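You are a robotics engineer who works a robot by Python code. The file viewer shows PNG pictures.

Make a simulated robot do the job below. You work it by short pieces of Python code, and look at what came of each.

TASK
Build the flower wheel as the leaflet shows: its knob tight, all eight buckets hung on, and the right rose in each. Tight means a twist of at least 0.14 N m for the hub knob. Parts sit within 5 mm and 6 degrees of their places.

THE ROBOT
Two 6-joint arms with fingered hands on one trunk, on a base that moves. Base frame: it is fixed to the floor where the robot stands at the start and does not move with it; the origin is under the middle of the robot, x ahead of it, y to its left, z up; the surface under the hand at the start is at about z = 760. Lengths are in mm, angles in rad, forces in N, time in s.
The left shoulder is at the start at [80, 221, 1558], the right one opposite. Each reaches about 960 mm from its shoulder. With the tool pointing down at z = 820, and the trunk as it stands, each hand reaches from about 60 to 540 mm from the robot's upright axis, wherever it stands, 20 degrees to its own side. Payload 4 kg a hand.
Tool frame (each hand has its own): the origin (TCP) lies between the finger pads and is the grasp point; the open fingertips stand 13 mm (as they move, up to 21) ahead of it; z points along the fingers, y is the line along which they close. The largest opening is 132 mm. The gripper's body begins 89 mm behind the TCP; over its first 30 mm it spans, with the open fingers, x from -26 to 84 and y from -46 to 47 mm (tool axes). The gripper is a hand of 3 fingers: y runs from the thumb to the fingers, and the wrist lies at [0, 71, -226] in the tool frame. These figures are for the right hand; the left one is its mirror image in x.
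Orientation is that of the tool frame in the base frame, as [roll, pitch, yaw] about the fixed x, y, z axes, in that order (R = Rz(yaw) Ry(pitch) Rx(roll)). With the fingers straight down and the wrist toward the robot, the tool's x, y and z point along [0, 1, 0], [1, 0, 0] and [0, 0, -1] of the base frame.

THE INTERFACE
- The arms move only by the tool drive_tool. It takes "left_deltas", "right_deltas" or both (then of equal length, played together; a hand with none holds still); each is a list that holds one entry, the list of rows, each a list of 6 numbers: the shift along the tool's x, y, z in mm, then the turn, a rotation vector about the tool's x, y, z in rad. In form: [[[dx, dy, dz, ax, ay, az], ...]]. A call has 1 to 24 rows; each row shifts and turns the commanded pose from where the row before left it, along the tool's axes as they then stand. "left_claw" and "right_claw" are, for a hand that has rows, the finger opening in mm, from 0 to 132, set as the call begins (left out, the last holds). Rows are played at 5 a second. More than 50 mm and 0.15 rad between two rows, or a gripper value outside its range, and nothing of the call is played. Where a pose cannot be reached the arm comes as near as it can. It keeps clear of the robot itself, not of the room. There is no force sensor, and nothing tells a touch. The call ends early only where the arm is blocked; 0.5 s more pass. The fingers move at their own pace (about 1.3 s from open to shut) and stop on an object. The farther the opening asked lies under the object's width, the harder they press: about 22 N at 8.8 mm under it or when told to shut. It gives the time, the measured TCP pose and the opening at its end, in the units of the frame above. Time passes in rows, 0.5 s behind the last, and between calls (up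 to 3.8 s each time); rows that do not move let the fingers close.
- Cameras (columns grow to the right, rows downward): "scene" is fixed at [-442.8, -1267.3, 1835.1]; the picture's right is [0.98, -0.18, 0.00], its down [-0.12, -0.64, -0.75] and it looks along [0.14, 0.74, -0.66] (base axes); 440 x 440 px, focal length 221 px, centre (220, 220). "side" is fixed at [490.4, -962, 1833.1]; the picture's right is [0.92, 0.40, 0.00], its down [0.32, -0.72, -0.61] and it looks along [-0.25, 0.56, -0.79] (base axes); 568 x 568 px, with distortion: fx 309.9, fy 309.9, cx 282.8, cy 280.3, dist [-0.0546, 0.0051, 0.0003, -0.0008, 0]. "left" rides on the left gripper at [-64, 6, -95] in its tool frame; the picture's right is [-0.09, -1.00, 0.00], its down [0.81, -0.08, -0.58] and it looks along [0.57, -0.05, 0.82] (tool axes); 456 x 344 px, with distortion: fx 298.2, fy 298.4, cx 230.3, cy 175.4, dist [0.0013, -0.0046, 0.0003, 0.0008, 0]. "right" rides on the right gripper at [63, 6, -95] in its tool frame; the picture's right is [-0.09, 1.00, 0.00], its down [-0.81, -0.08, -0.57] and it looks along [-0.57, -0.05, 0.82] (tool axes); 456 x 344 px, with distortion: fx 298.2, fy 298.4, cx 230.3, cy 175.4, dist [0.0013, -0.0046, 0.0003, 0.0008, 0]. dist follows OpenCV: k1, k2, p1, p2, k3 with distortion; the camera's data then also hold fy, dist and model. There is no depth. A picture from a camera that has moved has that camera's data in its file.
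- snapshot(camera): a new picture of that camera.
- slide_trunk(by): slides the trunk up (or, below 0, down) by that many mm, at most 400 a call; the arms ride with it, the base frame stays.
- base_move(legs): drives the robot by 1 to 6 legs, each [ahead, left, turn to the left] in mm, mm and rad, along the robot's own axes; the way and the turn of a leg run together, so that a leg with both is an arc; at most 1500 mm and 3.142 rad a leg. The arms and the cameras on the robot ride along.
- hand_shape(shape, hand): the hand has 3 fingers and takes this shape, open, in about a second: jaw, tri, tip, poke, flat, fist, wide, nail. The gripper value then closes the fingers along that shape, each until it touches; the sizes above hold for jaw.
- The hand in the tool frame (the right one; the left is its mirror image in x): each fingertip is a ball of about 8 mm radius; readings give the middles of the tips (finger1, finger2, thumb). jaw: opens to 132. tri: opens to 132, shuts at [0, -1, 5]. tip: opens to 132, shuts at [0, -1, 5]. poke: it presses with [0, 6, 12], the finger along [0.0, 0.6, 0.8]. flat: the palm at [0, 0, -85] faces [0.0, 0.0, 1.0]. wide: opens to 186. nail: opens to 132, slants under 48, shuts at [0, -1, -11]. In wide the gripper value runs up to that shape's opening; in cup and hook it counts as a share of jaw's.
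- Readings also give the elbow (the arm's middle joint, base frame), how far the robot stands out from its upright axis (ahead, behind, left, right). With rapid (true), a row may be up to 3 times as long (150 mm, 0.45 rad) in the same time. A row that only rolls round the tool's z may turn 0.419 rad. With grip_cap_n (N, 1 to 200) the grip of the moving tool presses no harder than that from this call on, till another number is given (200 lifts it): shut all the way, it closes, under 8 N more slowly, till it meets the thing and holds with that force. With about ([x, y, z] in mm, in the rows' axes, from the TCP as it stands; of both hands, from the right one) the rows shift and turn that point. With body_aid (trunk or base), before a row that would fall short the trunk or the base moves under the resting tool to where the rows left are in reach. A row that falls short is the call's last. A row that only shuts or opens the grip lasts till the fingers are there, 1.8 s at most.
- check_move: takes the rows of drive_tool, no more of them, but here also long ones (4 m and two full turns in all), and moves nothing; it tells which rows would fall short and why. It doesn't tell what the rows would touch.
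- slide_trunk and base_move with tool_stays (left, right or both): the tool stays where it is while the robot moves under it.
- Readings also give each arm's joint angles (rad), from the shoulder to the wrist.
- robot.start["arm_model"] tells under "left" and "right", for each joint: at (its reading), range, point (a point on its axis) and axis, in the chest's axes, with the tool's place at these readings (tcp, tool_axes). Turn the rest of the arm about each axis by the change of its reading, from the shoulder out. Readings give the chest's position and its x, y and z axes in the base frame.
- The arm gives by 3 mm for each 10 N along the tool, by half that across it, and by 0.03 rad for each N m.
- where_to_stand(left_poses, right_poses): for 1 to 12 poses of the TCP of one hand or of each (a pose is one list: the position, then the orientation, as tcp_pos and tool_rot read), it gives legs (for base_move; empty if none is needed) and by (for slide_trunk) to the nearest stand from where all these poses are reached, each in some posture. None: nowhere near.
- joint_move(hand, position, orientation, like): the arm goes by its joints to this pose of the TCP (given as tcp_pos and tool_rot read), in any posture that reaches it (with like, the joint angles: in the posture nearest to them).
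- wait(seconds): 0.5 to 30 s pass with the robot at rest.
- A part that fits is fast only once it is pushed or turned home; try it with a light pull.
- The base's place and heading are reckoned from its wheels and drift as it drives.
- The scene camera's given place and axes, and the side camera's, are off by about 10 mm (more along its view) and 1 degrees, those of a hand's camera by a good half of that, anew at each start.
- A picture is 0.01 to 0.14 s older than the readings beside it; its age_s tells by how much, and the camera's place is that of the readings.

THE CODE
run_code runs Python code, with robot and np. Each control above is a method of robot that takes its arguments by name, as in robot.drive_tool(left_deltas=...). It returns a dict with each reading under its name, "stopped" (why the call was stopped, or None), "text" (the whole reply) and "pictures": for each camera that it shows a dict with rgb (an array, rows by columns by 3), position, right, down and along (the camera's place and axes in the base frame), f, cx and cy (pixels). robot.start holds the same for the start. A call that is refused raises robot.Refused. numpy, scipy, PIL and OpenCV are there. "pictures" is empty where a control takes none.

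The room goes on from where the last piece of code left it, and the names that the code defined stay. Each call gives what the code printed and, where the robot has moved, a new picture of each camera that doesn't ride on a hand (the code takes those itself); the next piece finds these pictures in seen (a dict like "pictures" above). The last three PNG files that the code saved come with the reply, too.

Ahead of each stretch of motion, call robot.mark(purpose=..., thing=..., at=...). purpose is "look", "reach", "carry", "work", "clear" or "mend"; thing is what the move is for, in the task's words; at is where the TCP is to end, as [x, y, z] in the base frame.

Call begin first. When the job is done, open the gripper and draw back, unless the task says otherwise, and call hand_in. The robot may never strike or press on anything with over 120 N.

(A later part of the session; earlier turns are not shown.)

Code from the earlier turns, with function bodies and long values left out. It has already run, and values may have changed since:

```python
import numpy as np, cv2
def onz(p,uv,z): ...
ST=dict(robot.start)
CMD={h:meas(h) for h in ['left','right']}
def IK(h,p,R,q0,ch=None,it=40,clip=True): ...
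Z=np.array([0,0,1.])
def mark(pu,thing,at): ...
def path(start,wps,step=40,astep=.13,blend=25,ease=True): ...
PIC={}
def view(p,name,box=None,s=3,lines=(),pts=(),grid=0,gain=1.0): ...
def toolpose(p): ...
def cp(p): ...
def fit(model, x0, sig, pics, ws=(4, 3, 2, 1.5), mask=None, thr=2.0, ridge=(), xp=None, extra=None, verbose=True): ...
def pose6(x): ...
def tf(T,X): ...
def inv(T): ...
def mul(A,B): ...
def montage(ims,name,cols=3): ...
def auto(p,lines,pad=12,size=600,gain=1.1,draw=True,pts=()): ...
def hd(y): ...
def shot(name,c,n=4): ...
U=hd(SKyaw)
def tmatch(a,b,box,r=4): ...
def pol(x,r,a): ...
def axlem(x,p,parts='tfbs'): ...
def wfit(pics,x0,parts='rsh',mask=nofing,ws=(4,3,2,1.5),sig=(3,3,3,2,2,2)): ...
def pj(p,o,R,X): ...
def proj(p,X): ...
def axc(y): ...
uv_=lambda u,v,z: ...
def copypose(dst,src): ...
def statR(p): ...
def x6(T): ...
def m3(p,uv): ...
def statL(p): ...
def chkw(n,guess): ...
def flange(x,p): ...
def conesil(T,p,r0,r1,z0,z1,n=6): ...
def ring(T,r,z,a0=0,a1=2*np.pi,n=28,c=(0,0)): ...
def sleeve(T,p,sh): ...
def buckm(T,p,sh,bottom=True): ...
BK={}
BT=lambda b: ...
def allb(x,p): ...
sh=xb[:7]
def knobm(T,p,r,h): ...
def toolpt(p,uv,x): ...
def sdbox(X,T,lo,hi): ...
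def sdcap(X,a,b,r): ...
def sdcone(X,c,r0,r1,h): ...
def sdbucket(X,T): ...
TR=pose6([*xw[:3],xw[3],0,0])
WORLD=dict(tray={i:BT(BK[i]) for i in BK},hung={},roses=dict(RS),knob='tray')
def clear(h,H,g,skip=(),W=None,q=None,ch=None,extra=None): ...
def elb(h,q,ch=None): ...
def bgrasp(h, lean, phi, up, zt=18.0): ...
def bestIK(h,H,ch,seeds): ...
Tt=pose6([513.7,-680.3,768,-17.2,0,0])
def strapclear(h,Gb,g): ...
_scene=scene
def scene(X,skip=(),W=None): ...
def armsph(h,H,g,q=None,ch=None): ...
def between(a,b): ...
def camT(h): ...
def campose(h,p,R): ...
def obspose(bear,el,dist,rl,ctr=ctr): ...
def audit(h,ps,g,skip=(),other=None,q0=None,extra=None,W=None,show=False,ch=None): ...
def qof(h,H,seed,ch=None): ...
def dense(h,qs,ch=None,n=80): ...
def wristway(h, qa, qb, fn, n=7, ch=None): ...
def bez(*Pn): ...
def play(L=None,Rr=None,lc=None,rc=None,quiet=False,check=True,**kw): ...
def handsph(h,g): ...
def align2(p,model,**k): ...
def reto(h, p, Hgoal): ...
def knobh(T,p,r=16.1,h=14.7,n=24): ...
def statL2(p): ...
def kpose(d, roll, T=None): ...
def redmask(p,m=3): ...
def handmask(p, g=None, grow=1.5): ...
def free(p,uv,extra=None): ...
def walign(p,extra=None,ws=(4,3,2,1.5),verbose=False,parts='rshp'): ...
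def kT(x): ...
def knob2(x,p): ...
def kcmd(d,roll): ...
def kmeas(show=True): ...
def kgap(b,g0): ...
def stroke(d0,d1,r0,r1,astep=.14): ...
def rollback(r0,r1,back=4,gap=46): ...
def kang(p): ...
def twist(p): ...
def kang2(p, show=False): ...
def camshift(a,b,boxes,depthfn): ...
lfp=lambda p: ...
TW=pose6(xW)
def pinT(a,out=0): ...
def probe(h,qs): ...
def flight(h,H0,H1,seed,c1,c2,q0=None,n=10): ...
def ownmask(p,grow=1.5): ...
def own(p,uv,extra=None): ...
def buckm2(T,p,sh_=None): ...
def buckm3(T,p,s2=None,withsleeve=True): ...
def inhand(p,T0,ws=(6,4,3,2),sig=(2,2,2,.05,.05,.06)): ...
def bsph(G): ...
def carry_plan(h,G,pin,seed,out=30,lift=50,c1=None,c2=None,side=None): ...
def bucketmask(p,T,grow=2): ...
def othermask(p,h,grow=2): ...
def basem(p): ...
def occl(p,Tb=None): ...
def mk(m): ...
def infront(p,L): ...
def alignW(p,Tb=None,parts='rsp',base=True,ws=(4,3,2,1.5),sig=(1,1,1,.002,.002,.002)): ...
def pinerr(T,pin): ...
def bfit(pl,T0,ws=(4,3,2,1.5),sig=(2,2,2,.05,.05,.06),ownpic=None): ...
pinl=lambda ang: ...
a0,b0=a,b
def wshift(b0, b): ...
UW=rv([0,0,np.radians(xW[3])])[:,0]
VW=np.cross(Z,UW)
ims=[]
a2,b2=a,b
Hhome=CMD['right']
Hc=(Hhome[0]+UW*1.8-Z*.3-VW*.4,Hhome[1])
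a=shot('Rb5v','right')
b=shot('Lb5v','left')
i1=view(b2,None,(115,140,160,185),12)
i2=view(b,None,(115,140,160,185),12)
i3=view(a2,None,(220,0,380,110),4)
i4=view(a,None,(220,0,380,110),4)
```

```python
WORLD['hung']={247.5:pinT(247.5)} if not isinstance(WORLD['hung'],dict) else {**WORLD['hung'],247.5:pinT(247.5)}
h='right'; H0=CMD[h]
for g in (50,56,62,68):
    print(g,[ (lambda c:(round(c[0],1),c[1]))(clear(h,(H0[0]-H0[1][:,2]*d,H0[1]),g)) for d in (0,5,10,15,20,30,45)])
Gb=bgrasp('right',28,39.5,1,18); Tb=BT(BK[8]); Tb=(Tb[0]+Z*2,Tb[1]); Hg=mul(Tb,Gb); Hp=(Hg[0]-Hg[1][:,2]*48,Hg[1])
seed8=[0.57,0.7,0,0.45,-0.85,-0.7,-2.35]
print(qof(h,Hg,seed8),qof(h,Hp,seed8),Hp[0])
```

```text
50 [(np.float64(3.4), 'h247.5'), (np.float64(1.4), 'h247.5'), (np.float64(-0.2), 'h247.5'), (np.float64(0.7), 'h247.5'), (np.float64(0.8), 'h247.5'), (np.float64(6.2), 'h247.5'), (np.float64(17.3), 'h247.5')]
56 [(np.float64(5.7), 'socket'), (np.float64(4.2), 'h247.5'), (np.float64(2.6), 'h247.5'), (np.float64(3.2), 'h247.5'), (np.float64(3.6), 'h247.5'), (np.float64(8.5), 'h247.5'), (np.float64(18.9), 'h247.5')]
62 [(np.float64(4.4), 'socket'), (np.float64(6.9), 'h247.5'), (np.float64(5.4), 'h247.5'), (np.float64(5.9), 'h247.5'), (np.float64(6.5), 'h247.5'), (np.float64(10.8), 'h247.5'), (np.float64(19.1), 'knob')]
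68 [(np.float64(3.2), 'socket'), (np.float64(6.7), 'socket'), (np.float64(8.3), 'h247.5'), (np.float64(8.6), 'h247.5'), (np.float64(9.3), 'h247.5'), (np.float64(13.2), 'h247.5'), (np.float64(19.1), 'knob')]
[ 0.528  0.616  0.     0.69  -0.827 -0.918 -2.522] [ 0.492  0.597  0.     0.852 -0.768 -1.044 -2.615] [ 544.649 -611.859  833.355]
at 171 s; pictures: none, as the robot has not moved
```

```python
def away_plan(h,Hp,seed,back=32,c1=None,c2=None,H0=None,q0=None,extra=None):
    H0=H0 or CMD[h]; z=H0[1][:,2]
    H1=(H0[0]-z*back*.5-U*1,H0[1]); H2=(H0[0]-z*back-U*10+(0 if extra is None else extra),H0[1])
    c1=-U*90+Z*25 if c1 is None else c1; c2=Z*70-Hp[1][:,2]*50 if c2 is None else c2
    wps=[H1,H2]+flight(h,H2,Hp,seed,c1,c2,q0=q0)
    return path(H0,wps,step=38,astep=.142,blend=10)
ps=away_plan('right',Hp,seed8)
Q=audit('right',ps,58,show=True)
```

```text
0 [624.  95. 851.] [-0.48  0.3   1.35  0.6  -1.01  1.52] 5 h247.5 163 146
1 [607.  96. 862.] [-0.5   0.25  1.45  0.56 -1.04  1.5 ] 14 h247.5 161 132
2 [601.  95. 864.] [-0.52  0.21  1.49  0.52 -1.04  1.39] 18 h247.5 164 123
3 [595.  91. 866.] [-0.53  0.17  1.53  0.49 -1.04  1.28] 25 h247.5 166 115
4 [590.  84. 869.] [-0.54  0.13  1.57  0.45 -1.04  1.17] 28 h247.5 172 108
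5 [585.  73. 872.] [-0.53  0.08  1.62  0.41 -1.04  1.05] 30 h247.5 184 102
6 [580.  58. 874.] [-0.52  0.03  1.66  0.37 -1.04  0.93] 35 h247.5 200 96
7 [576.  42. 877.] [-0.5  -0.01  1.7   0.33 -1.04  0.8 ] 40 wheel 219 91
8 [571.  24. 880.] [-0.48 -0.06  1.74  0.29 -1.04  0.67] 43 wheel 240 87
9 [567.   1. 883.] [-0.44 -0.11  1.78  0.24 -1.04  0.53] 51 wheel 265 83
10 [564. -27. 886.] [-0.39 -0.15  1.82  0.2  -1.04  0.39] 41 wheel 294 78
11 [561. -56. 889.] [-0.33 -0.19  1.85  0.15 -1.04  0.25] 33 wheel 323 73
12 [557. -90. 891.] [-0.25 -0.23  1.89  0.11 -1.04  0.1 ] 38 wheel 355 67
13 [ 555. -125.  893.] [-0.17 -0.26  1.91  0.06 -1.04 -0.05] 52 wheel 388 59
14 [ 557. -161.  898.] [-0.08 -0.27  1.94  0.01 -1.04 -0.2 ] 72 wheel 420 53
15 [ 558. -198.  902.] [ 0.01 -0.27  1.95 -0.04 -1.04 -0.34] 76 b1 454 47
16 [ 554. -235.  901.] [ 0.1  -0.28  1.96 -0.08 -1.04 -0.49] 66 b1 486 42
17 [ 550. -271.  897.] [ 0.18 -0.27  1.96 -0.13 -1.04 -0.64] 65 b1 517 39
18 [ 551. -309.  898.] [ 0.26 -0.24  1.95 -0.18 -1.04 -0.78] 54 b1 548 42
19 [ 551. -345.  899.] [ 0.33 -0.21  1.94 -0.22 -1.04 -0.92] 54 rack 570 50
20 [ 551. -378.  899.] [ 0.39 -0.17  1.93 -0.27 -1.04 -1.06] 45 rack 587 61
21 [ 551. -412.  897.] [ 0.44 -0.12  1.9  -0.31 -1.04 -1.2 ] 36 rack 604 76
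22 [ 551. -443.  895.] [ 0.48 -0.07  1.86 -0.36 -1.04 -1.33] 28 rack 619 94
23 [ 551. -470.  892.] [ 0.51 -0.02  1.82 -0.4  -1.04 -1.46] 21 rack 623 112
24 [ 550. -496.  889.] [ 0.54  0.03  1.77 -0.44 -1.04 -1.59] 16 rack 622 132
25 [ 550. -520.  885.] [ 0.55  0.09  1.71 -0.48 -1.04 -1.71] 12 rack 622 151
26 [ 551. -537.  881.] [ 0.55  0.14  1.65 -0.51 -1.04 -1.83] 10 rack 623 170
27 [ 552. -553.  876.] [ 0.55  0.19  1.59 -0.55 -1.04 -1.94] 1 rack 623 188
28 [ 551. -568.  870.] [ 0.55  0.24  1.51 -0.59 -1.04 -2.05] -6 rack 624 206
29 [ 549. -582.  865.] [ 0.55  0.3   1.43 -0.62 -1.04 -2.15] -5 rack 626 224
30 [ 548. -595.  859.] [ 0.55  0.35  1.34 -0.65 -1.04 -2.25] -3 rack 624 243
31 [ 547. -605.  854.] [ 0.54  0.41  1.24 -0.68 -1.04 -2.35] 1 rack 621 261
32 [ 547. -612.  849.] [ 0.53  0.46  1.14 -0.71 -1.04 -2.44] 3 rack 618 278
33 [ 546. -615.  844.] [ 0.52  0.52  1.03 -0.74 -1.04 -2.52] 4 rack 614 294
34 [ 545. -614.  837.] [ 0.5   0.57  0.91 -0.76 -1.04 -2.59] 4 rack 609 310
35 [ 545. -612.  833.] [ 0.49  0.6   0.85 -0.77 -1.04 -2.62] 4 rack 607 316
right n 36 ikerr 0.000 margin 0.39 step 0.15 clear -6 rack @28 hands 161 elbow 39 q [ 0.49  0.6   0.85 -0.77 -1.04 -2.62]
at 171 s; pictures: none, as the robot has not moved
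```

```python
def clearall(h,H,g,skip=(),q=None,extra=None,n=4):
    S=handsph(h,g); X=tf(H,S[:,:3]); r=S[:,3]; Sx=S[:,:3]
    if extra is not None: X=np.r_[X,tf(H,extra[:,:3])]; r=np.r_[r,extra[:,3]]; Sx=np.r_[Sx,extra[:,:3]]
    o={k:((v-r).min(),Sx[(v-r).argmin()].round()) for k,v in scene(X,skip).items()}
    return [(k,round(float(o[k][0]),1),o[k][1].tolist()) for k in sorted(o,key=lambda k:o[k][0])[:n]]
for d in (0,10,20,30,48,70): print(d,clearall('right',(Hg[0]-Hg[1][:,2]*d,Hg[1]),52))
view(seen['side'] if 'rgb' in seen['side'] and False else shot('S9','side'),'/tmp/s.png',(250,290,420,450),6)
```

```text
0 [('b8', 1.5, [12.0, 34.0, 4.0]), ('holder', 2.3, [0.0, -34.0, 4.0]), ('rack', 5.0, [-12.0, 39.0, -75.0]), ('table', 6.4, [-12.0, 34.0, 4.0])]
10 [('rack', 0.3, [-12.0, 39.0, -75.0]), ('b8', 0.9, [12.0, 34.0, 4.0]), ('holder', 7.0, [0.0, -34.0, 4.0]), ('table', 15.2, [-12.0, 34.0, 4.0])]
20 [('rack', -2.0, [-12.0, 39.0, -75.0]), ('b8', 4.6, [-12.0, 34.0, 4.0]), ('holder', 12.6, [0.0, -34.0, 4.0]), ('pink1', 23.0, [12.0, 34.0, 4.0])]
30 [('rack', -0.4, [-12.0, 44.0, -59.0]), ('b8', 10.8, [-12.0, 34.0, 4.0]), ('holder', 20.6, [0.0, -34.0, 4.0]), ('pink1', 28.4, [12.0, 34.0, 4.0])]
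48 [('rack', 2.8, [-12.0, 50.0, -44.0]), ('b8', 23.7, [12.0, 34.0, 4.0]), ('holder', 37.1, [0.0, -34.0, 4.0]), ('pink1', 40.6, [12.0, 34.0, 4.0])]
70 [('rack', 1.7, [-12.0, 46.0, -26.0]), ('b8', 41.2, [12.0, 34.0, 4.0]), ('pink1', 58.2, [12.0, 34.0, 4.0]), ('holder', 58.3, [0.0, -34.0, 4.0])]
at 171 s; pictures: s.png
```

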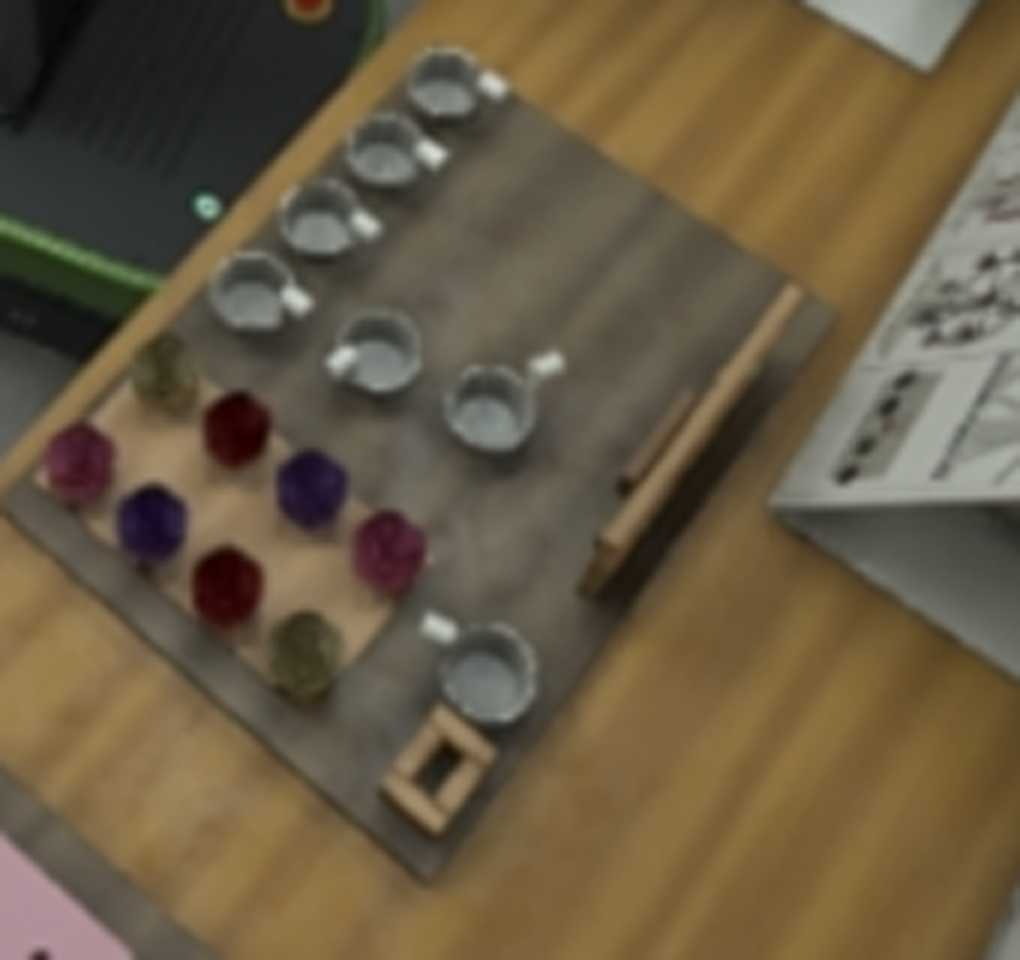

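```python
Tb8=(BT(BK[8])[0]+Z*2,BT(BK[8])[1])
def appr(h,Tb,lean,phi,al,g=50,zt=18,skip=()):
    Gb=bgrasp(h,lean,phi,1,zt); Hg=mul(Tb,Gb); d=-mul(Tb,bgrasp(h,al,phi,1,zt))[1][:,2]
    o={}
    for s in (0,4,8,14,20,30,40,55,70):
        for k,v,_ in clearall(h,(Hg[0]+d*s,Hg[1]),g,skip,n=5): o[k]=min(o.get(k,99),v)
    return dict(sorted(o.items(),key=lambda kv:kv[1])[:4])
for lean in (15,20,24,28):
    for phi in (30,35,40,45):
        print(lean,phi,appr('right',Tb8,lean,phi,0,52),'| place',[x[:2] for x in clearall('right',mul(pinT(292.5,-1.5),bgrasp('right',lean,phi,1,18)),44,n=2)])
```

```text
15 30 {'holder': -3.5, 'b8': 0.9, 'table': 8.9, 'pink1': 14.7} | place [('wheel', -4.1), ('socket', 8.0)]
15 35 {'holder': -0.5, 'b8': 0.9, 'table': 8.9, 'pink1': 12.1} | place [('wheel', -10.0), ('knob', 8.2)]
15 40 {'b8': 0.9, 'holder': 2.6, 'table': 8.9, 'pink1': 10.0} | place [('wheel', -15.9), ('knob', 7.1)]
15 45 {'b8': 0.0, 'holder': 5.7, 'pink1': 8.4, 'table': 8.9} | place [('wheel', -21.2), ('knob', 6.4)]
20 30 {'holder': -3.5, 'b8': 0.7, 'table': 7.9, 'rack': 10.1} | place [('wheel', -2.6), ('knob', 12.2)]
20 35 {'holder': -0.5, 'b8': 0.7, 'table': 7.9, 'rack': 11.9} | place [('wheel', -1.8), ('knob', 11.4)]
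20 40 {'b8': 0.7, 'holder': 2.6, 'table': 7.9, 'pink1': 11.4} | place [('wheel', -0.8), ('knob', 10.8)]
20 45 {'b8': 0.1, 'holder': 5.7, 'table': 7.9, 'pink1': 9.6} | place [('wheel', -5.2), ('knob', 10.4)]
24 30 {'holder': -3.5, 'b8': 0.7, 'rack': 6.0, 'table': 7.1} | place [('wheel', 2.1), ('knob', 16.4)]
24 35 {'holder': -0.5, 'b8': 0.7, 'table': 7.1, 'rack': 7.2} | place [('wheel', 2.3), ('knob', 16.0)]
24 40 {'b8': 0.7, 'holder': 2.6, 'table': 7.1, 'rack': 9.9} | place [('wheel', 2.6), ('knob', 15.8)]
24 45 {'b8': 0.3, 'holder': 5.7, 'table': 7.1, 'pink1': 10.5} | place [('wheel', 2.0), ('knob', 15.7)]
28 30 {'holder': -3.5, 'b8': 0.5, 'rack': 2.6, 'table': 6.4} | place [('wheel', 8.5), ('knob', 22.0)]
28 35 {'holder': -0.5, 'b8': 0.5, 'rack': 2.9, 'table': 6.4} | place [('wheel', 8.0), ('knob', 22.0)]
28 40 {'b8': 0.5, 'holder': 2.6, 'rack': 5.3, 'table': 6.4} | place [('wheel', 7.7), ('knob', 22.0)]
28 45 {'b8': 0.5, 'rack': 5.5, 'holder': 5.7, 'table': 6.4} | place [('wheel', 4.9), ('knob', 22.1)]
at 171 s; pictures: none, as the robot has not moved
```

```python
Gb=bgrasp('right',27,40,1,18); Hg=mul(Tb8,Gb); Hp=(Hg[0]+Z*52-U*3,Hg[1])
ps=away_plan('right',Hp,seed8,c1=-U*100+Z*25,c2=Z*70-U*60)
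Q=audit('right',ps,58,show=True)
```

```text
0 [624.  95. 851.] [-0.48  0.3   1.35  0.6  -1.01  1.52] 5 h247.5 163 146
1 [607.  96. 862.] [-0.5   0.25  1.45  0.56 -1.04  1.5 ] 14 h247.5 161 132
2 [599.  95. 863.] [-0.52  0.21  1.49  0.53 -1.04  1.39] 19 h247.5 164 123
3 [592.  92. 865.] [-0.53  0.17  1.54  0.49 -1.04  1.28] 25 h247.5 166 114
4 [586.  85. 868.] [-0.54  0.12  1.58  0.46 -1.04  1.17] 32 h247.5 173 106
5 [579.  74. 870.] [-0.54  0.07  1.63  0.42 -1.04  1.05] 36 h247.5 186 100
6 [572.  60. 872.] [-0.53  0.02  1.67  0.38 -1.04  0.92] 42 h247.5 203 94
7 [565.  44. 874.] [-0.51 -0.03  1.72  0.35 -1.05  0.8 ] 48 wheel 224 89
8 [557.  27. 876.] [-0.49 -0.09  1.76  0.31 -1.05  0.67] 53 wheel 246 85
9 [550.   4. 878.] [-0.45 -0.14  1.8   0.27 -1.05  0.53] 63 wheel 273 81
10 [543. -24. 880.] [-0.4  -0.19  1.85  0.22 -1.05  0.38] 60 wheel 303 76
11 [537. -53. 882.] [-0.34 -0.24  1.89  0.18 -1.05  0.24] 57 wheel 334 70
12 [530. -87. 883.] [-0.26 -0.29  1.93  0.13 -1.05  0.08] 66 wheel 367 62
13 [ 524. -124.  884.] [-0.17 -0.33  1.96  0.09 -1.05 -0.07] 67 table 403 53
14 [ 521. -160.  888.] [-0.07 -0.35  1.99  0.04 -1.05 -0.23] 71 table 435 42
15 [ 518. -197.  891.] [ 0.02 -0.37  2.01 -0.   -1.05 -0.37] 61 b1 466 32
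16 [ 513. -234.  890.] [ 0.12 -0.37  2.03 -0.05 -1.05 -0.52] 40 b1 497 22
17 [ 506. -270.  885.] [ 0.22 -0.37  2.03 -0.09 -1.05 -0.67] 40 b1 529 14
18 [ 504. -308.  885.] [ 0.31 -0.35  2.02 -0.13 -1.05 -0.81] 46 b1 560 13
19 [ 503. -344.  886.] [ 0.39 -0.32  2.02 -0.18 -1.05 -0.96] 52 b2 589 16
20 [ 500. -379.  887.] [ 0.46 -0.28  2.01 -0.22 -1.05 -1.1 ] 44 b7 607 25
21 [ 499. -414.  885.] [ 0.52 -0.23  1.98 -0.27 -1.06 -1.25] 30 b7 624 40
22 [ 499. -447.  883.] [ 0.56 -0.17  1.94 -0.31 -1.06 -1.39] 36 b7 629 58
23 [ 499. -474.  881.] [ 0.59 -0.12  1.9  -0.35 -1.06 -1.52] 43 b7 627 78
24 [ 499. -501.  879.] [ 0.61 -0.06  1.85 -0.39 -1.06 -1.65] 35 b7 626 99
25 [ 500. -526.  876.] [ 0.63  0.    1.8  -0.42 -1.06 -1.77] 39 b7 626 122
26 [ 502. -546.  873.] [ 0.63  0.06  1.74 -0.46 -1.06 -1.89] 42 rack 628 143
27 [ 504. -562.  870.] [ 0.63  0.12  1.68 -0.49 -1.06 -2.01] 37 rack 629 163
28 [ 506. -578.  867.] [ 0.63  0.17  1.61 -0.53 -1.06 -2.12] 33 rack 630 183
29 [ 508. -592.  863.] [ 0.62  0.23  1.53 -0.56 -1.06 -2.23] 32 rack 632 203
30 [ 510. -605.  860.] [ 0.61  0.29  1.44 -0.59 -1.06 -2.33] 32 pink1 634 223
31 [ 513. -615.  857.] [ 0.6   0.35  1.35 -0.62 -1.06 -2.43] 29 pink1 633 242
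32 [ 515. -622.  854.] [ 0.59  0.4   1.26 -0.65 -1.06 -2.52] 23 b8 629 260
33 [ 519. -625.  850.] [ 0.57  0.46  1.15 -0.67 -1.06 -2.61] 18 b8 625 276
34 [ 522. -625.  845.] [ 0.55  0.51  1.05 -0.7  -1.06 -2.69] 16 b8 620 292
35 [ 524. -624.  843.] [ 0.54  0.53  1.   -0.71 -1.06 -2.72] 15 b8 617 298
right n 36 ikerr 0.000 margin 0.28 step 0.16 clear 5 h247.5 @0 hands 161 elbow 13 q [ 0.54  0.53  1.   -0.71 -1.06 -2.72]
at 171 s; pictures: none, as the robot has not moved
```

```python
ps=away_plan('right',Hp,seed8,c1=-U*90+Z*25,c2=Z*70-U*45)
Q=audit('right',ps,58)
mark('clear','bucket',ps[1][0])
play(Rr=[CMD['right']]*2+ps[:2],rc=58)
a=shot('Rb5x','right'); b=shot('Lb5x','left')
T=bfit([a,b],pinT(247.5),ownpic=a); print(pinerr(T,247.5))
montage([view(a,None,s=2,lines=buckm3(pinT(247.5),a)),view(b,None,(60,120,200,260),4.9,lines=buckm3(pinT(247.5),b))],'/tmp/m.png',2)
```

```text
right n 36 ikerr 0.000 margin 0.28 step 0.16 clear 5 h247.5 @0 hands 161 elbow 19 q [ 0.54  0.53  1.   -0.71 -1.06 -2.72]
right t 173.5 pos [605.1  97.2 861.3] err [-2.151  1.264 -0.48 ] rot err [ 0.003  0.001 -0.006] gap 57.2 q [-0.511  0.243  0.     1.463  0.55  -1.038  1.518]
Rb5x cam-tool minus cmd [-0.6  0.1 -0.4] [ 3.3  0.3 -4.1]
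Lb5x cam-tool minus cmd [-0.7  0.1 -0.2] [ 0.5 -5.9 -2.3]
(array([1.08, 0.16, 1.01]), array([ 0.4, -5.7, -1.1]))
at 173 s; pictures: scene, side, m.png
```

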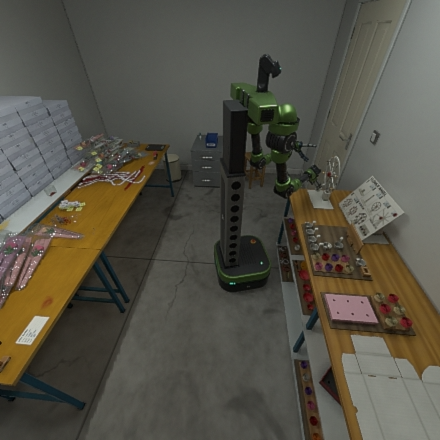

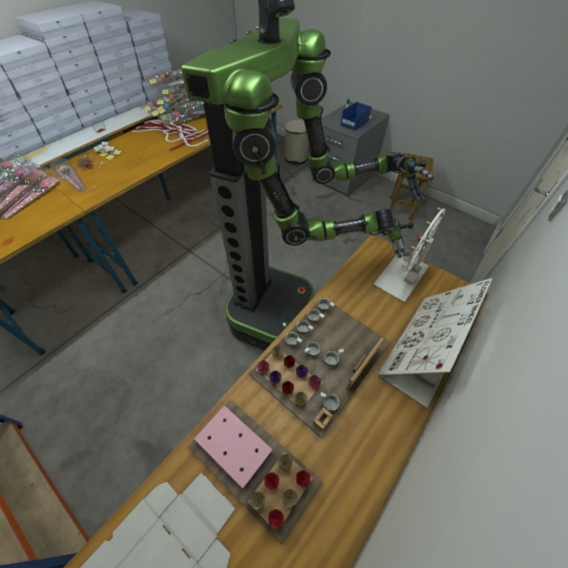

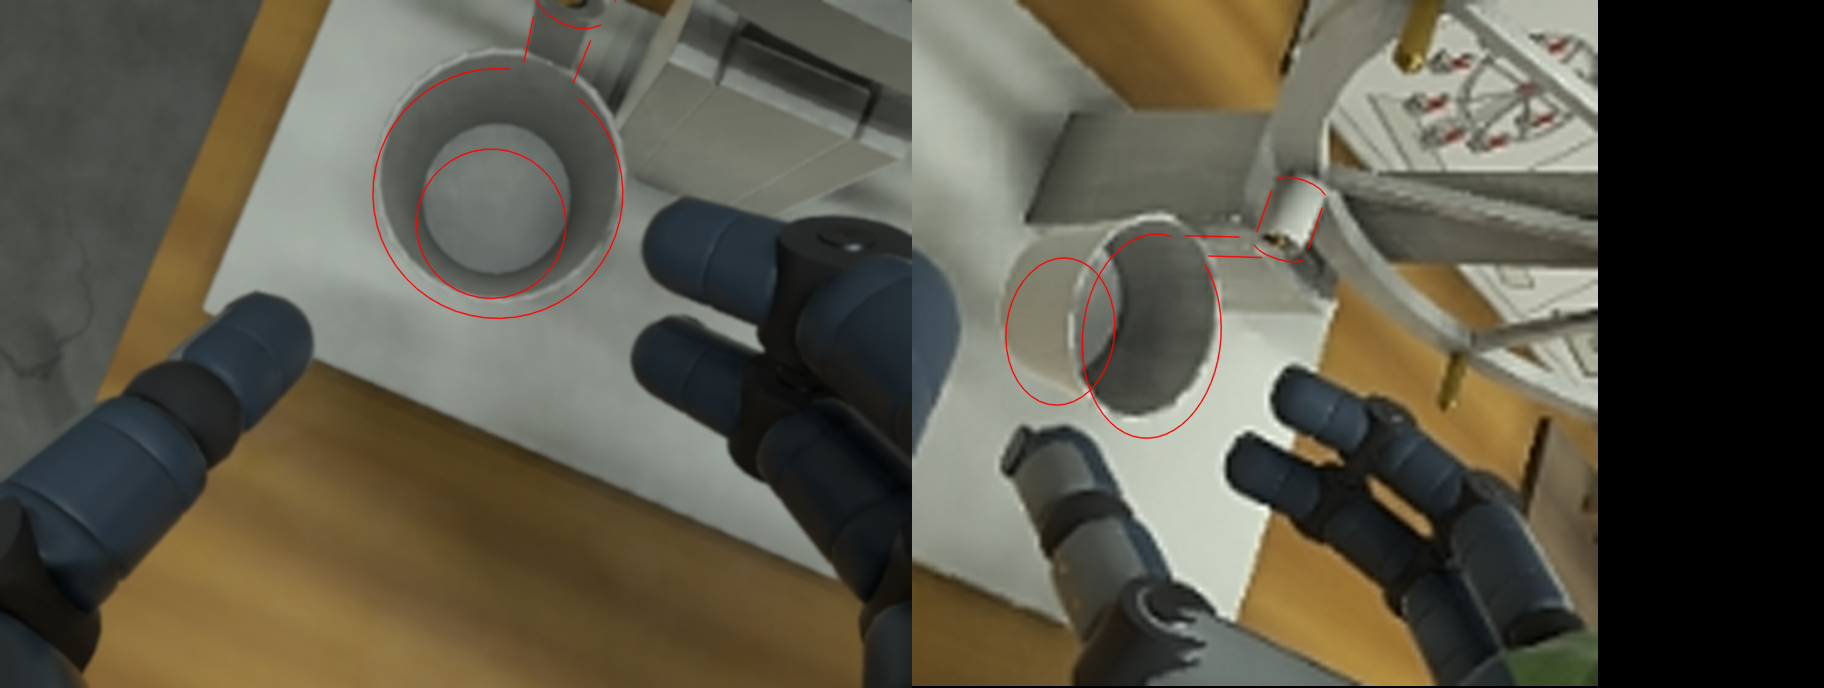

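```python
alignW(a,T); alignW(b,T)
for it in range(2): T=bfit([a,b],T,ownpic=a,sig=(3,3,3,.1,.1,.1)); print(pinerr(T,247.5),fit.sd.round(3))
Ta_=bfit([a],T,ownpic=a,sig=(3,3,3,.1,.1,.1)); print(pinerr(Ta_,247.5))
print('cup centre shift',tf(inv(pinT(247.5)),tf(T,(0,0,15)))-[0,0,15], 'origin',tf(inv(pinT(247.5)),T[0]))
montage([view(a,None,(170,0,340,170),4,lines=buckm3(T,a)),view(b,None,(70,145,155,215),8,lines=buckm3(T,b)),view(b,None,(70,145,155,215),8),view(a,None,(250,0,330,50),8)],'/tmp/m.png',2)
```

```text
align Rb5x [-0.79  0.02  0.06] [ 0.7  0.  -0.8] sd [0.32 0.39 0.2 ] n 71
 align Lb5x [-3.47 -1.55 -0.12] [-0.3 -1.9  4.7] sd [0.48 0.26 0.28] n 368
(array([-0.22,  1.37,  1.99]), array([ 0.9, -6.1,  1.7])) [0.081 0.059 0.16  0.004 0.003 0.006]
(array([ 0.19, -0.06,  1.65]), array([ 0.8, -5.7, -0.6])) [0.072 0.061 0.171 0.004 0.003 0.006]
(array([0.08, 1.29, 1.1 ]), array([ 0.5, -6. ,  0.9]))
cup centre shift [ 4.393  0.934 -2.274] origin [ 5.876  1.137 -2.199]
at 173 s; pictures: m.png
```

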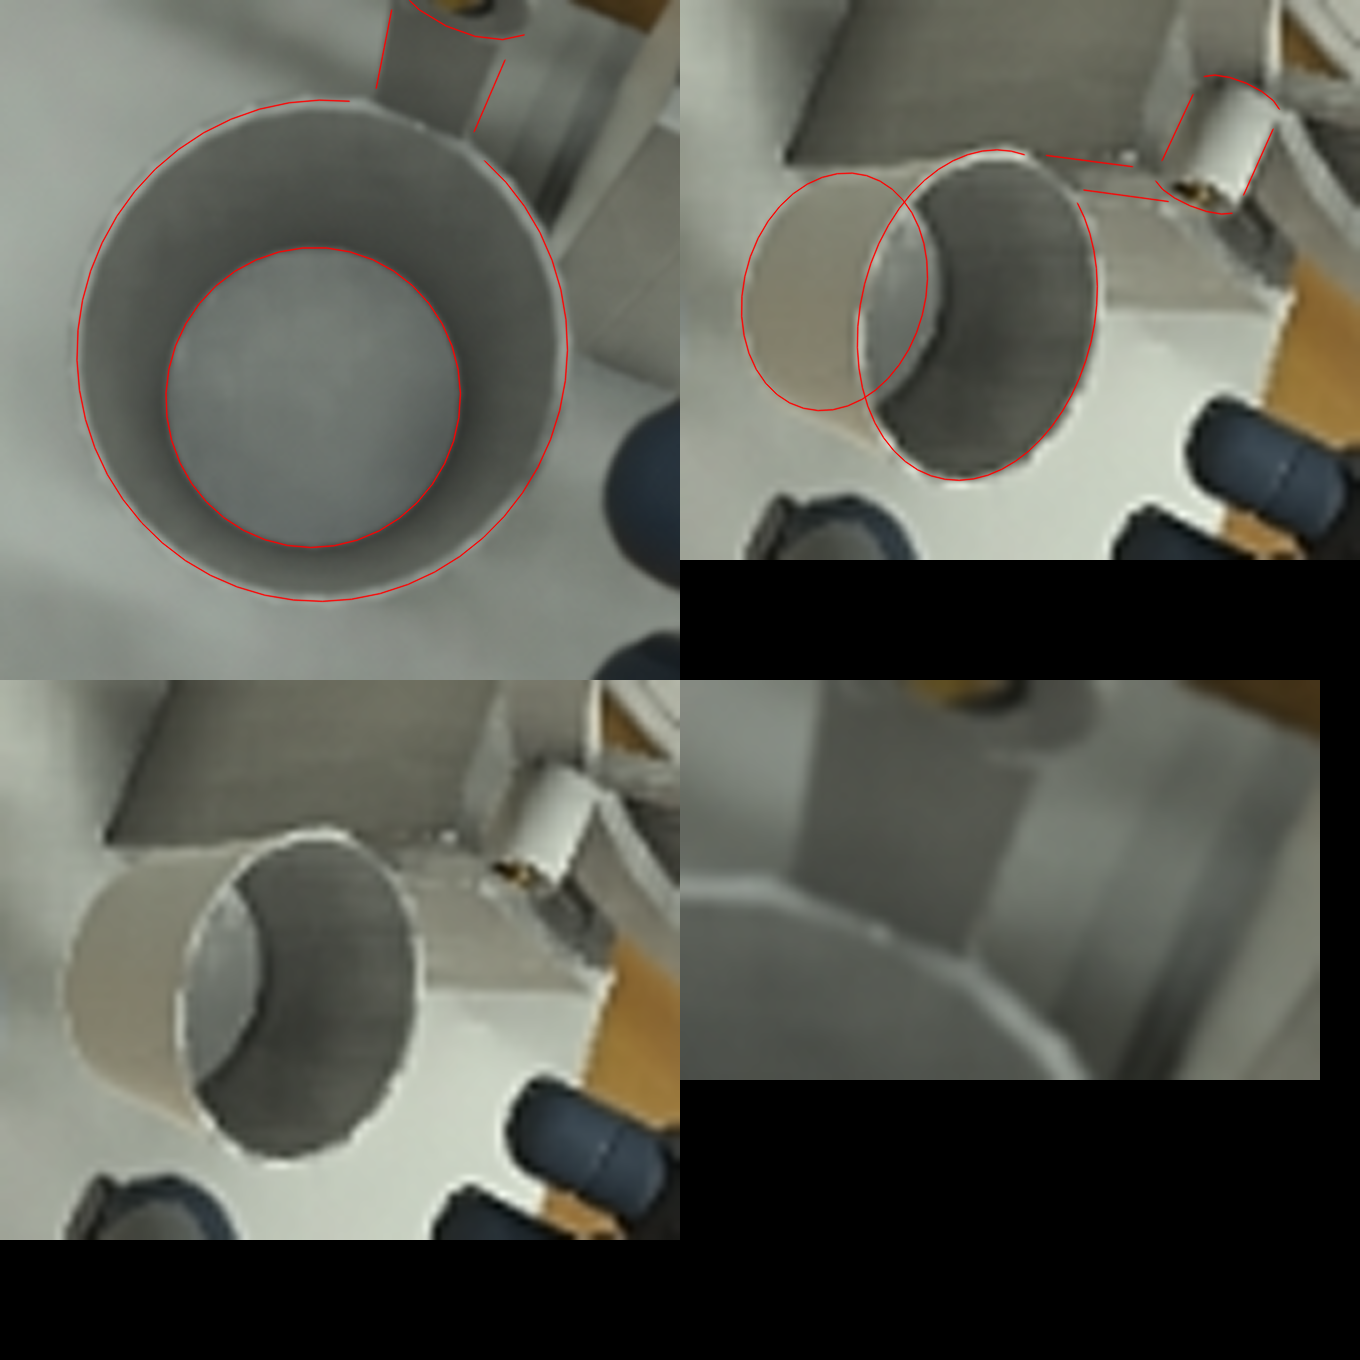

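```python
WORLD['hung'][247.5]=T; HUNG={247.5:T}
mark('reach','bucket',Hp[0])
play(Rr=ps[2:]+[Hp],rc=[58,52])
a=shot('Rb8','right')
def trayfit(i,a,ws=(6,4,3,2)):
    x=fit(lambda x,p:buckm2(pose6([x[0],x[1],x[3],x[2],0,0]),p),[*BK[i],768.5],[3,3,4,1.5],[a],ws=ws,mask=own,ridge=(0,))
    return pose6([x[0],x[1],x[3],x[2],0,0])
Tb=trayfit(8,a)
def boxl(T,lo,hi):
    lo=np.array(lo,float);hi=np.array(hi,float); L=[]
    for k in range(3):
        i,j=[m for m in range(3) if m!=k]
        for u in (lo[i],hi[i]):
            for v in (lo[j],hi[j]):
                p0=np.zeros(3);p0[i]=u;p0[j]=v;p1=p0.copy();p0[k]=lo[k];p1[k]=hi[k]; L.append(tf(T,np.linspace(p0,p1,8)))
    return L
view(a,'/tmp/a.png',s=2.5,lines=buckm2(Tb,a)+[(l,(0,255,0)) for l in boxl(Tt,(-21.5,-27.5,0),(15.7,26.3,30.5))])
```

```text
right t 181.9 pos [ 521.2 -624.8  842.9] err [-2.331 -0.398 -0.11 ] rot err [ 0.002 -0.001 -0.002] gap 51.5 q [ 0.538  0.511  0.     1.04  -0.7   -1.075 -2.73 ]
Rb8 cam-tool minus cmd [-0.7 -1.  -0.9] [ 2.2 -0.2 -1.3]
fit [ 525.245 -624.477 -182.642  768.502] 
 sd [0.06  0.068 0.212 0.216] [('Rb8', 68, 0.21)]
at 182 s; pictures: scene, side, a.png
```

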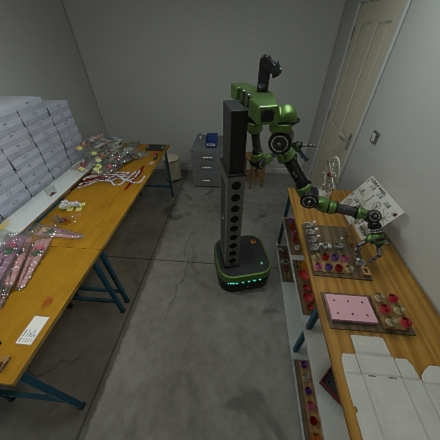

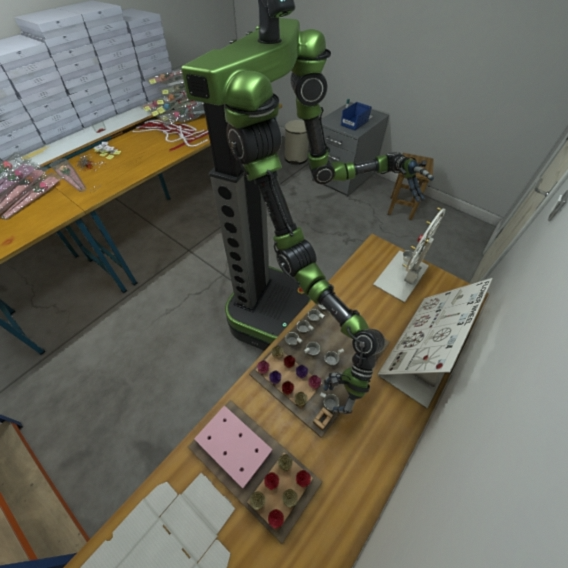

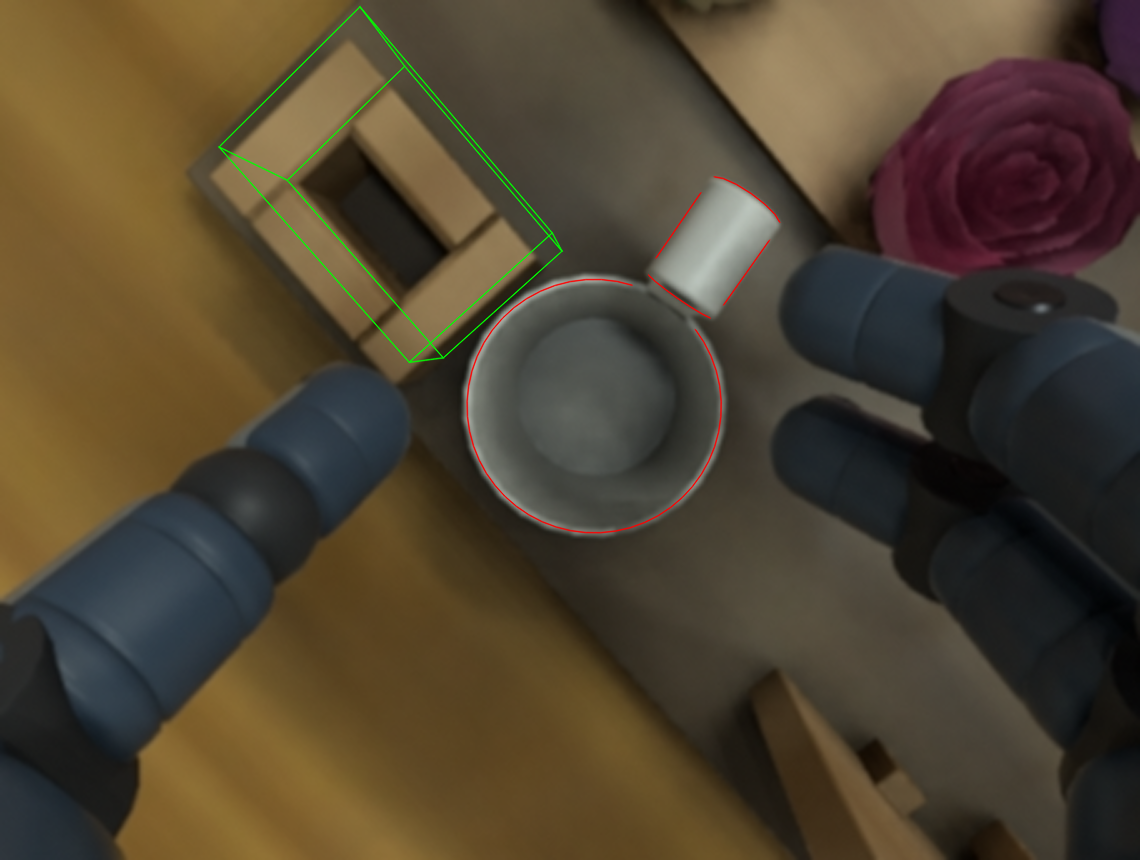

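```python
cs=np.array([(350,39),(541,260),(400,384),(209,176)])/2.5-.3
for z in (793,797.5,802):
    P=np.array([onz(a,c,z) for c in cs]); print(z,tf(inv(Tt),P).round(1).tolist())
print(x6(Tt))
s=shot('S10','side')
rk=np.array([(777,670),(752,695)])/2.5-.3
print([tf(inv(TR),onz(a,c,TR[0][2]-42)).round(1) for c in rk], x6(TR))
# older pictures that show the holder
for k,p in PIC.items():
    if p['cam'] in ('right','left'):
        c=tf(Tt,(0,0,30)); o,R=cp(p); d=(c-o)@R[:,2] if R.shape==(3,3) else 0
        uv=proj(p,c)
        if 0<uv[0]<456 and 0<uv[1]<344 and (c-p['position'])@p['along']>0: print(k,uv.round(),round(np.linalg.norm(c-p['position'])))
```

```text
793 [[-16.3, -27.3, 25.0], [-16.6, 28.1, 25.0], [21.3, 27.6, 25.0], [22.3, -27.7, 25.0]]
797.5 [[-16.3, -25.1, 29.5], [-16.6, 28.7, 29.5], [20.2, 28.2, 29.5], [21.2, -25.4, 29.5]]
802 [[-16.3, -22.8, 34.0], [-16.6, 29.3, 34.0], [19.1, 28.8, 34.0], [20.0, -23.1, 34.0]]
[ 513.7 -680.3  768.   -17.2    0.     0. ]
[array([  -5.7, -144.8,  -42. ]), array([  -1.6, -144.3,  -42. ])] [ 581.778 -456.641  904.207  -17.254    0.       0.   ]
L4 [321.  61.] 619
R1 [279. 178.] 375
R2 [247. 209.] 226
R3 [247. 286.] 184
R4 [254. 322.] 268
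L20 [235. 259.] 1112
L21 [235. 259.] 1112
Lk31 [234. 259.] 1113
Lk32 [235. 258.] 1114
Lk33 [234. 260.] 1112
Lk34 [234. 259.] 1113
Lk35 [235. 258.] 1113
Lk36 [235. 259.] 1113
Lk37 [234. 259.] 1114
Lk38 [234. 258.] 1114
Lk39 [235. 258.] 1113
Lk40 [234. 258.] 1114
Lk41 [235. 259.] 1113
Lk42 [234. 258.] 1114
Lk43 [234. 259.] 1113
Lk44 [234. 258.] 1115
Lk45 [234. 259.] 1113
Lk46 [235. 259.] 1113
L47 [234. 259.] 1113
Lb5p [235. 259.] 1112
Lb5q [235. 259.] 1112
Lb5r [234. 260.] 1112
Lb5s [234. 260.] 1111
Lb5t [235. 260.] 1111
Lb5u [235. 259.] 1113
Lb5v [235. 259.] 1113
Lb5x [235. 260.] 1111
Rb8 [150.  81.] 154
at 182 s; pictures: none, as the robot has not moved
```

```python
print([tf(inv(TR),onz(a,c,768.5)).round(1) for c in rk])
def scene(X,skip=(),W=None):
    o=_scene(X,skip,W)
    if 'holder' in o: o['holder']=sdbox(X,Tt,(-16.5,-25.3,0),(20.7,28.5,29.5))
    return o
WORLD['tray'][8]=Tb
def strap(h,lean,phi,zt,g=41):
    Gb=bgrasp(h,lean,phi,1,zt); o=[]
    for x in (12,-12):
        for yy in (g/2+8,52/2+8):
            P=tf(Gb,(x,yy,4.5)); o.append(sdbox(P[None],(np.zeros(3),np.eye(3)),(23.5,-4.5,20),(26.5,4.5,55))[0]-8)
    return round(min(o),1)
for lean in (27,):
    for phi in (40,44,48,52,56,60,-20,-30,-40):
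        print(lean,phi,appr('right',Tb,lean,phi,0,52),'strap',strap('right',lean,phi,18),'| place',[x[:2] for x in clearall('right',mul(pinT(292.5,-1.5),bgrasp('right',lean,phi,1,18)),44,n=2)])
```

```text
[array([   5.7,  -97.4, -135.7]), array([  14.5,  -96.2, -135.7])]
27 40 {'holder': 0.2, 'b8': 0.8, 'rack': 5.2, 'table': 6.1} strap 1.4 | place [('wheel', 6.3), ('knob', 20.4)]
27 44 {'b8': 0.8, 'holder': 2.6, 'table': 6.1, 'rack': 6.1} strap -0.4 | place [('wheel', 5.0), ('knob', 20.4)]
27 48 {'b8': -1.0, 'holder': 5.0, 'rack': 5.7, 'table': 6.1} strap -2.3 | place [('wheel', 1.9), ('knob', 20.5)]
27 52 {'b8': -3.2, 'rack': 5.4, 'table': 6.1, 'holder': 7.5} strap -4.0 | place [('wheel', -1.1), ('knob', 20.6)]
27 56 {'b8': -5.4, 'rack': 5.6, 'table': 6.1, 'pink1': 8.7} strap -5.4 | place [('wheel', -3.9), ('knob', 20.8)]
27 60 {'b8': -7.7, 'table': 6.1, 'rack': 6.4, 'pink1': 8.2} strap -5.7 | place [('wheel', -6.6), ('knob', 21.1)]
27 -20 {'holder': -15.0, 'b8': 0.8, 'table': 6.1, 'rack': 14.7} strap 25.5 | place [('wheel', 11.6), ('socket', 21.1)]
27 -30 {'holder': -11.8, 'b8': 0.8, 'table': 6.1, 'rack': 18.4} strap 28.9 | place [('wheel', 11.6), ('socket', 16.1)]
27 -40 {'holder': -7.4, 'b8': 0.8, 'table': 6.1, 'rack': 24.1} strap 32.1 | place [('wheel', 10.3), ('socket', 11.7)]
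at 182 s; pictures: none, as the robot has not moved
```

```python
def apprH(h,Hg,d,g=52,skip=()):
    o={}
    for s in (0,4,8,12,16,20,30,40,55):
        for k,v,_ in clearall(h,(Hg[0]+d*s,Hg[1]),g,skip,n=5): o[k]=min(o.get(k,99),v)
    return dict(sorted(o.items(),key=lambda kv:kv[1])[:4])
def bg2(h,lean,phi,zt=18,dx=0,dy=0):
    Gb=bgrasp(h,lean,phi,1,zt); return Gb[0]+hd(phi)*dx+Gb[1][:,1]*dy,Gb[1]
for lean,phi,dx in ((27,40,0),(27,40,-3),(26,40,-3),(26,42,-3),(26,42,-2),(27,-55,0),(27,-60,0),(27,-65,0)):
    Gb=bg2('right',lean,phi,18,dx); H=mul(Tb,Gb)
    print(lean,phi,dx,apprH('right',H,Z),'| place',[x[:2] for x in clearall('right',mul(pinT(292.5,-1.5),Gb),44,n=2)], IK('right',*H,ST['right_joint angles'])[0].round(2))
```

```text
27 40 0 {'holder': 0.2, 'b8': 0.8, 'rack': 5.2, 'table': 6.1} | place [('wheel', 6.3), ('knob', 20.4)] [ 0.53  0.59  0.    0.75 -0.79 -0.92 -2.56]
27 40 -3 {'b8': -0.0, 'rack': 2.2, 'holder': 3.1, 'table': 6.1} | place [('wheel', 8.3), ('knob', 22.8)] [ 0.53  0.59  0.    0.74 -0.8  -0.92 -2.56]
26 40 -3 {'b8': -0.0, 'holder': 3.1, 'rack': 3.4, 'table': 6.2} | place [('wheel', 6.9), ('knob', 21.1)] [ 0.53  0.58  0.    0.76 -0.77 -0.91 -2.57]
26 42 -3 {'b8': -0.0, 'holder': 4.3, 'rack': 4.8, 'table': 6.2} | place [('wheel', 6.9), ('knob', 21.1)] [ 0.53  0.56  0.    0.8  -0.75 -0.9  -2.62]
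26 42 -2 {'b8': 0.2, 'holder': 3.3, 'rack': 5.8, 'table': 6.2} | place [('wheel', 6.2), ('knob', 20.3)] [ 0.54  0.56  0.    0.8  -0.75 -0.9  -2.62]
27 -55 0 {'b8': 0.8, 'holder': 2.0, 'table': 6.1, 'cream2': 28.5} | place [('wheel', 0.5), ('socket', 5.5)] [ 0.68  0.85  0.    0.43 -0.48 -1.9  -1.4 ]
27 -60 0 {'b8': 0.8, 'holder': 5.0, 'table': 6.1, 'cream2': 25.9} | place [('wheel', -3.0), ('socket', 3.8)] [ 0.7   0.85  0.    0.43 -0.44 -1.94 -1.33]
27 -65 0 {'b8': 0.2, 'table': 6.1, 'holder': 7.9, 'cream2': 23.9} | place [('wheel', -6.3), ('socket', 2.9)] [ 0.71  0.85  0.    0.43 -0.4  -1.97 -1.27]
at 182 s; pictures: none, as the robot has not moved
```

```python
Gb=bg2('right',26,42,18,-2.5); Hg=mul(Tb,Gb)
H1=reto('right',a,(Hg[0]+Z*22,Hg[1]))
mark('reach','bucket',Hg[0])
play(Rr=path(CMD['right'],[H1],step=12)+[H1],rc=54)
a=shot('Rb8b','right'); Tb=trayfit(8,a,(4,3,2))
Hn=toolpose(a); print('hand rel. goal',(Hn[0]-mul(Tb,Gb)[0])@np.c_[hd(x6(Tb)[3]+42),Hn[1][:,1],Z])
print(apprH('right',(Hn[0]-Z*22,Hn[1]),Z,54))
view(a,'/tmp/a.png',s=2.5,lines=buckm2(Tb,a)+[(l,(0,255,0)) for l in boxl(Tt,(-16.5,-25.3,0),(20.7,28.5,29.5))])
```

```text
right t 183.1 pos [ 529.1 -620.6  814.1] err [-1.197  1.142  0.673] rot err [-0.002 -0.    -0.003] gap 53.0 q [ 0.532  0.52   0.     0.942 -0.709 -0.974 -2.693]
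Rb8b cam-tool minus cmd [-0.6  0.3 -0.3] [ 0.5 -2.  -1.2]
fit [ 524.739 -623.879 -182.477  769.09 ] 
 sd [0.061 0.054 0.191 0.18 ] [('Rb8b', 70, 0.34)]
hand rel. goal [-0.912  0.11  21.956]
{'b8': 1.8, 'rack': 4.7, 'holder': 4.7, 'table': 6.7}
at 183 s; pictures: scene, side, a.png
```

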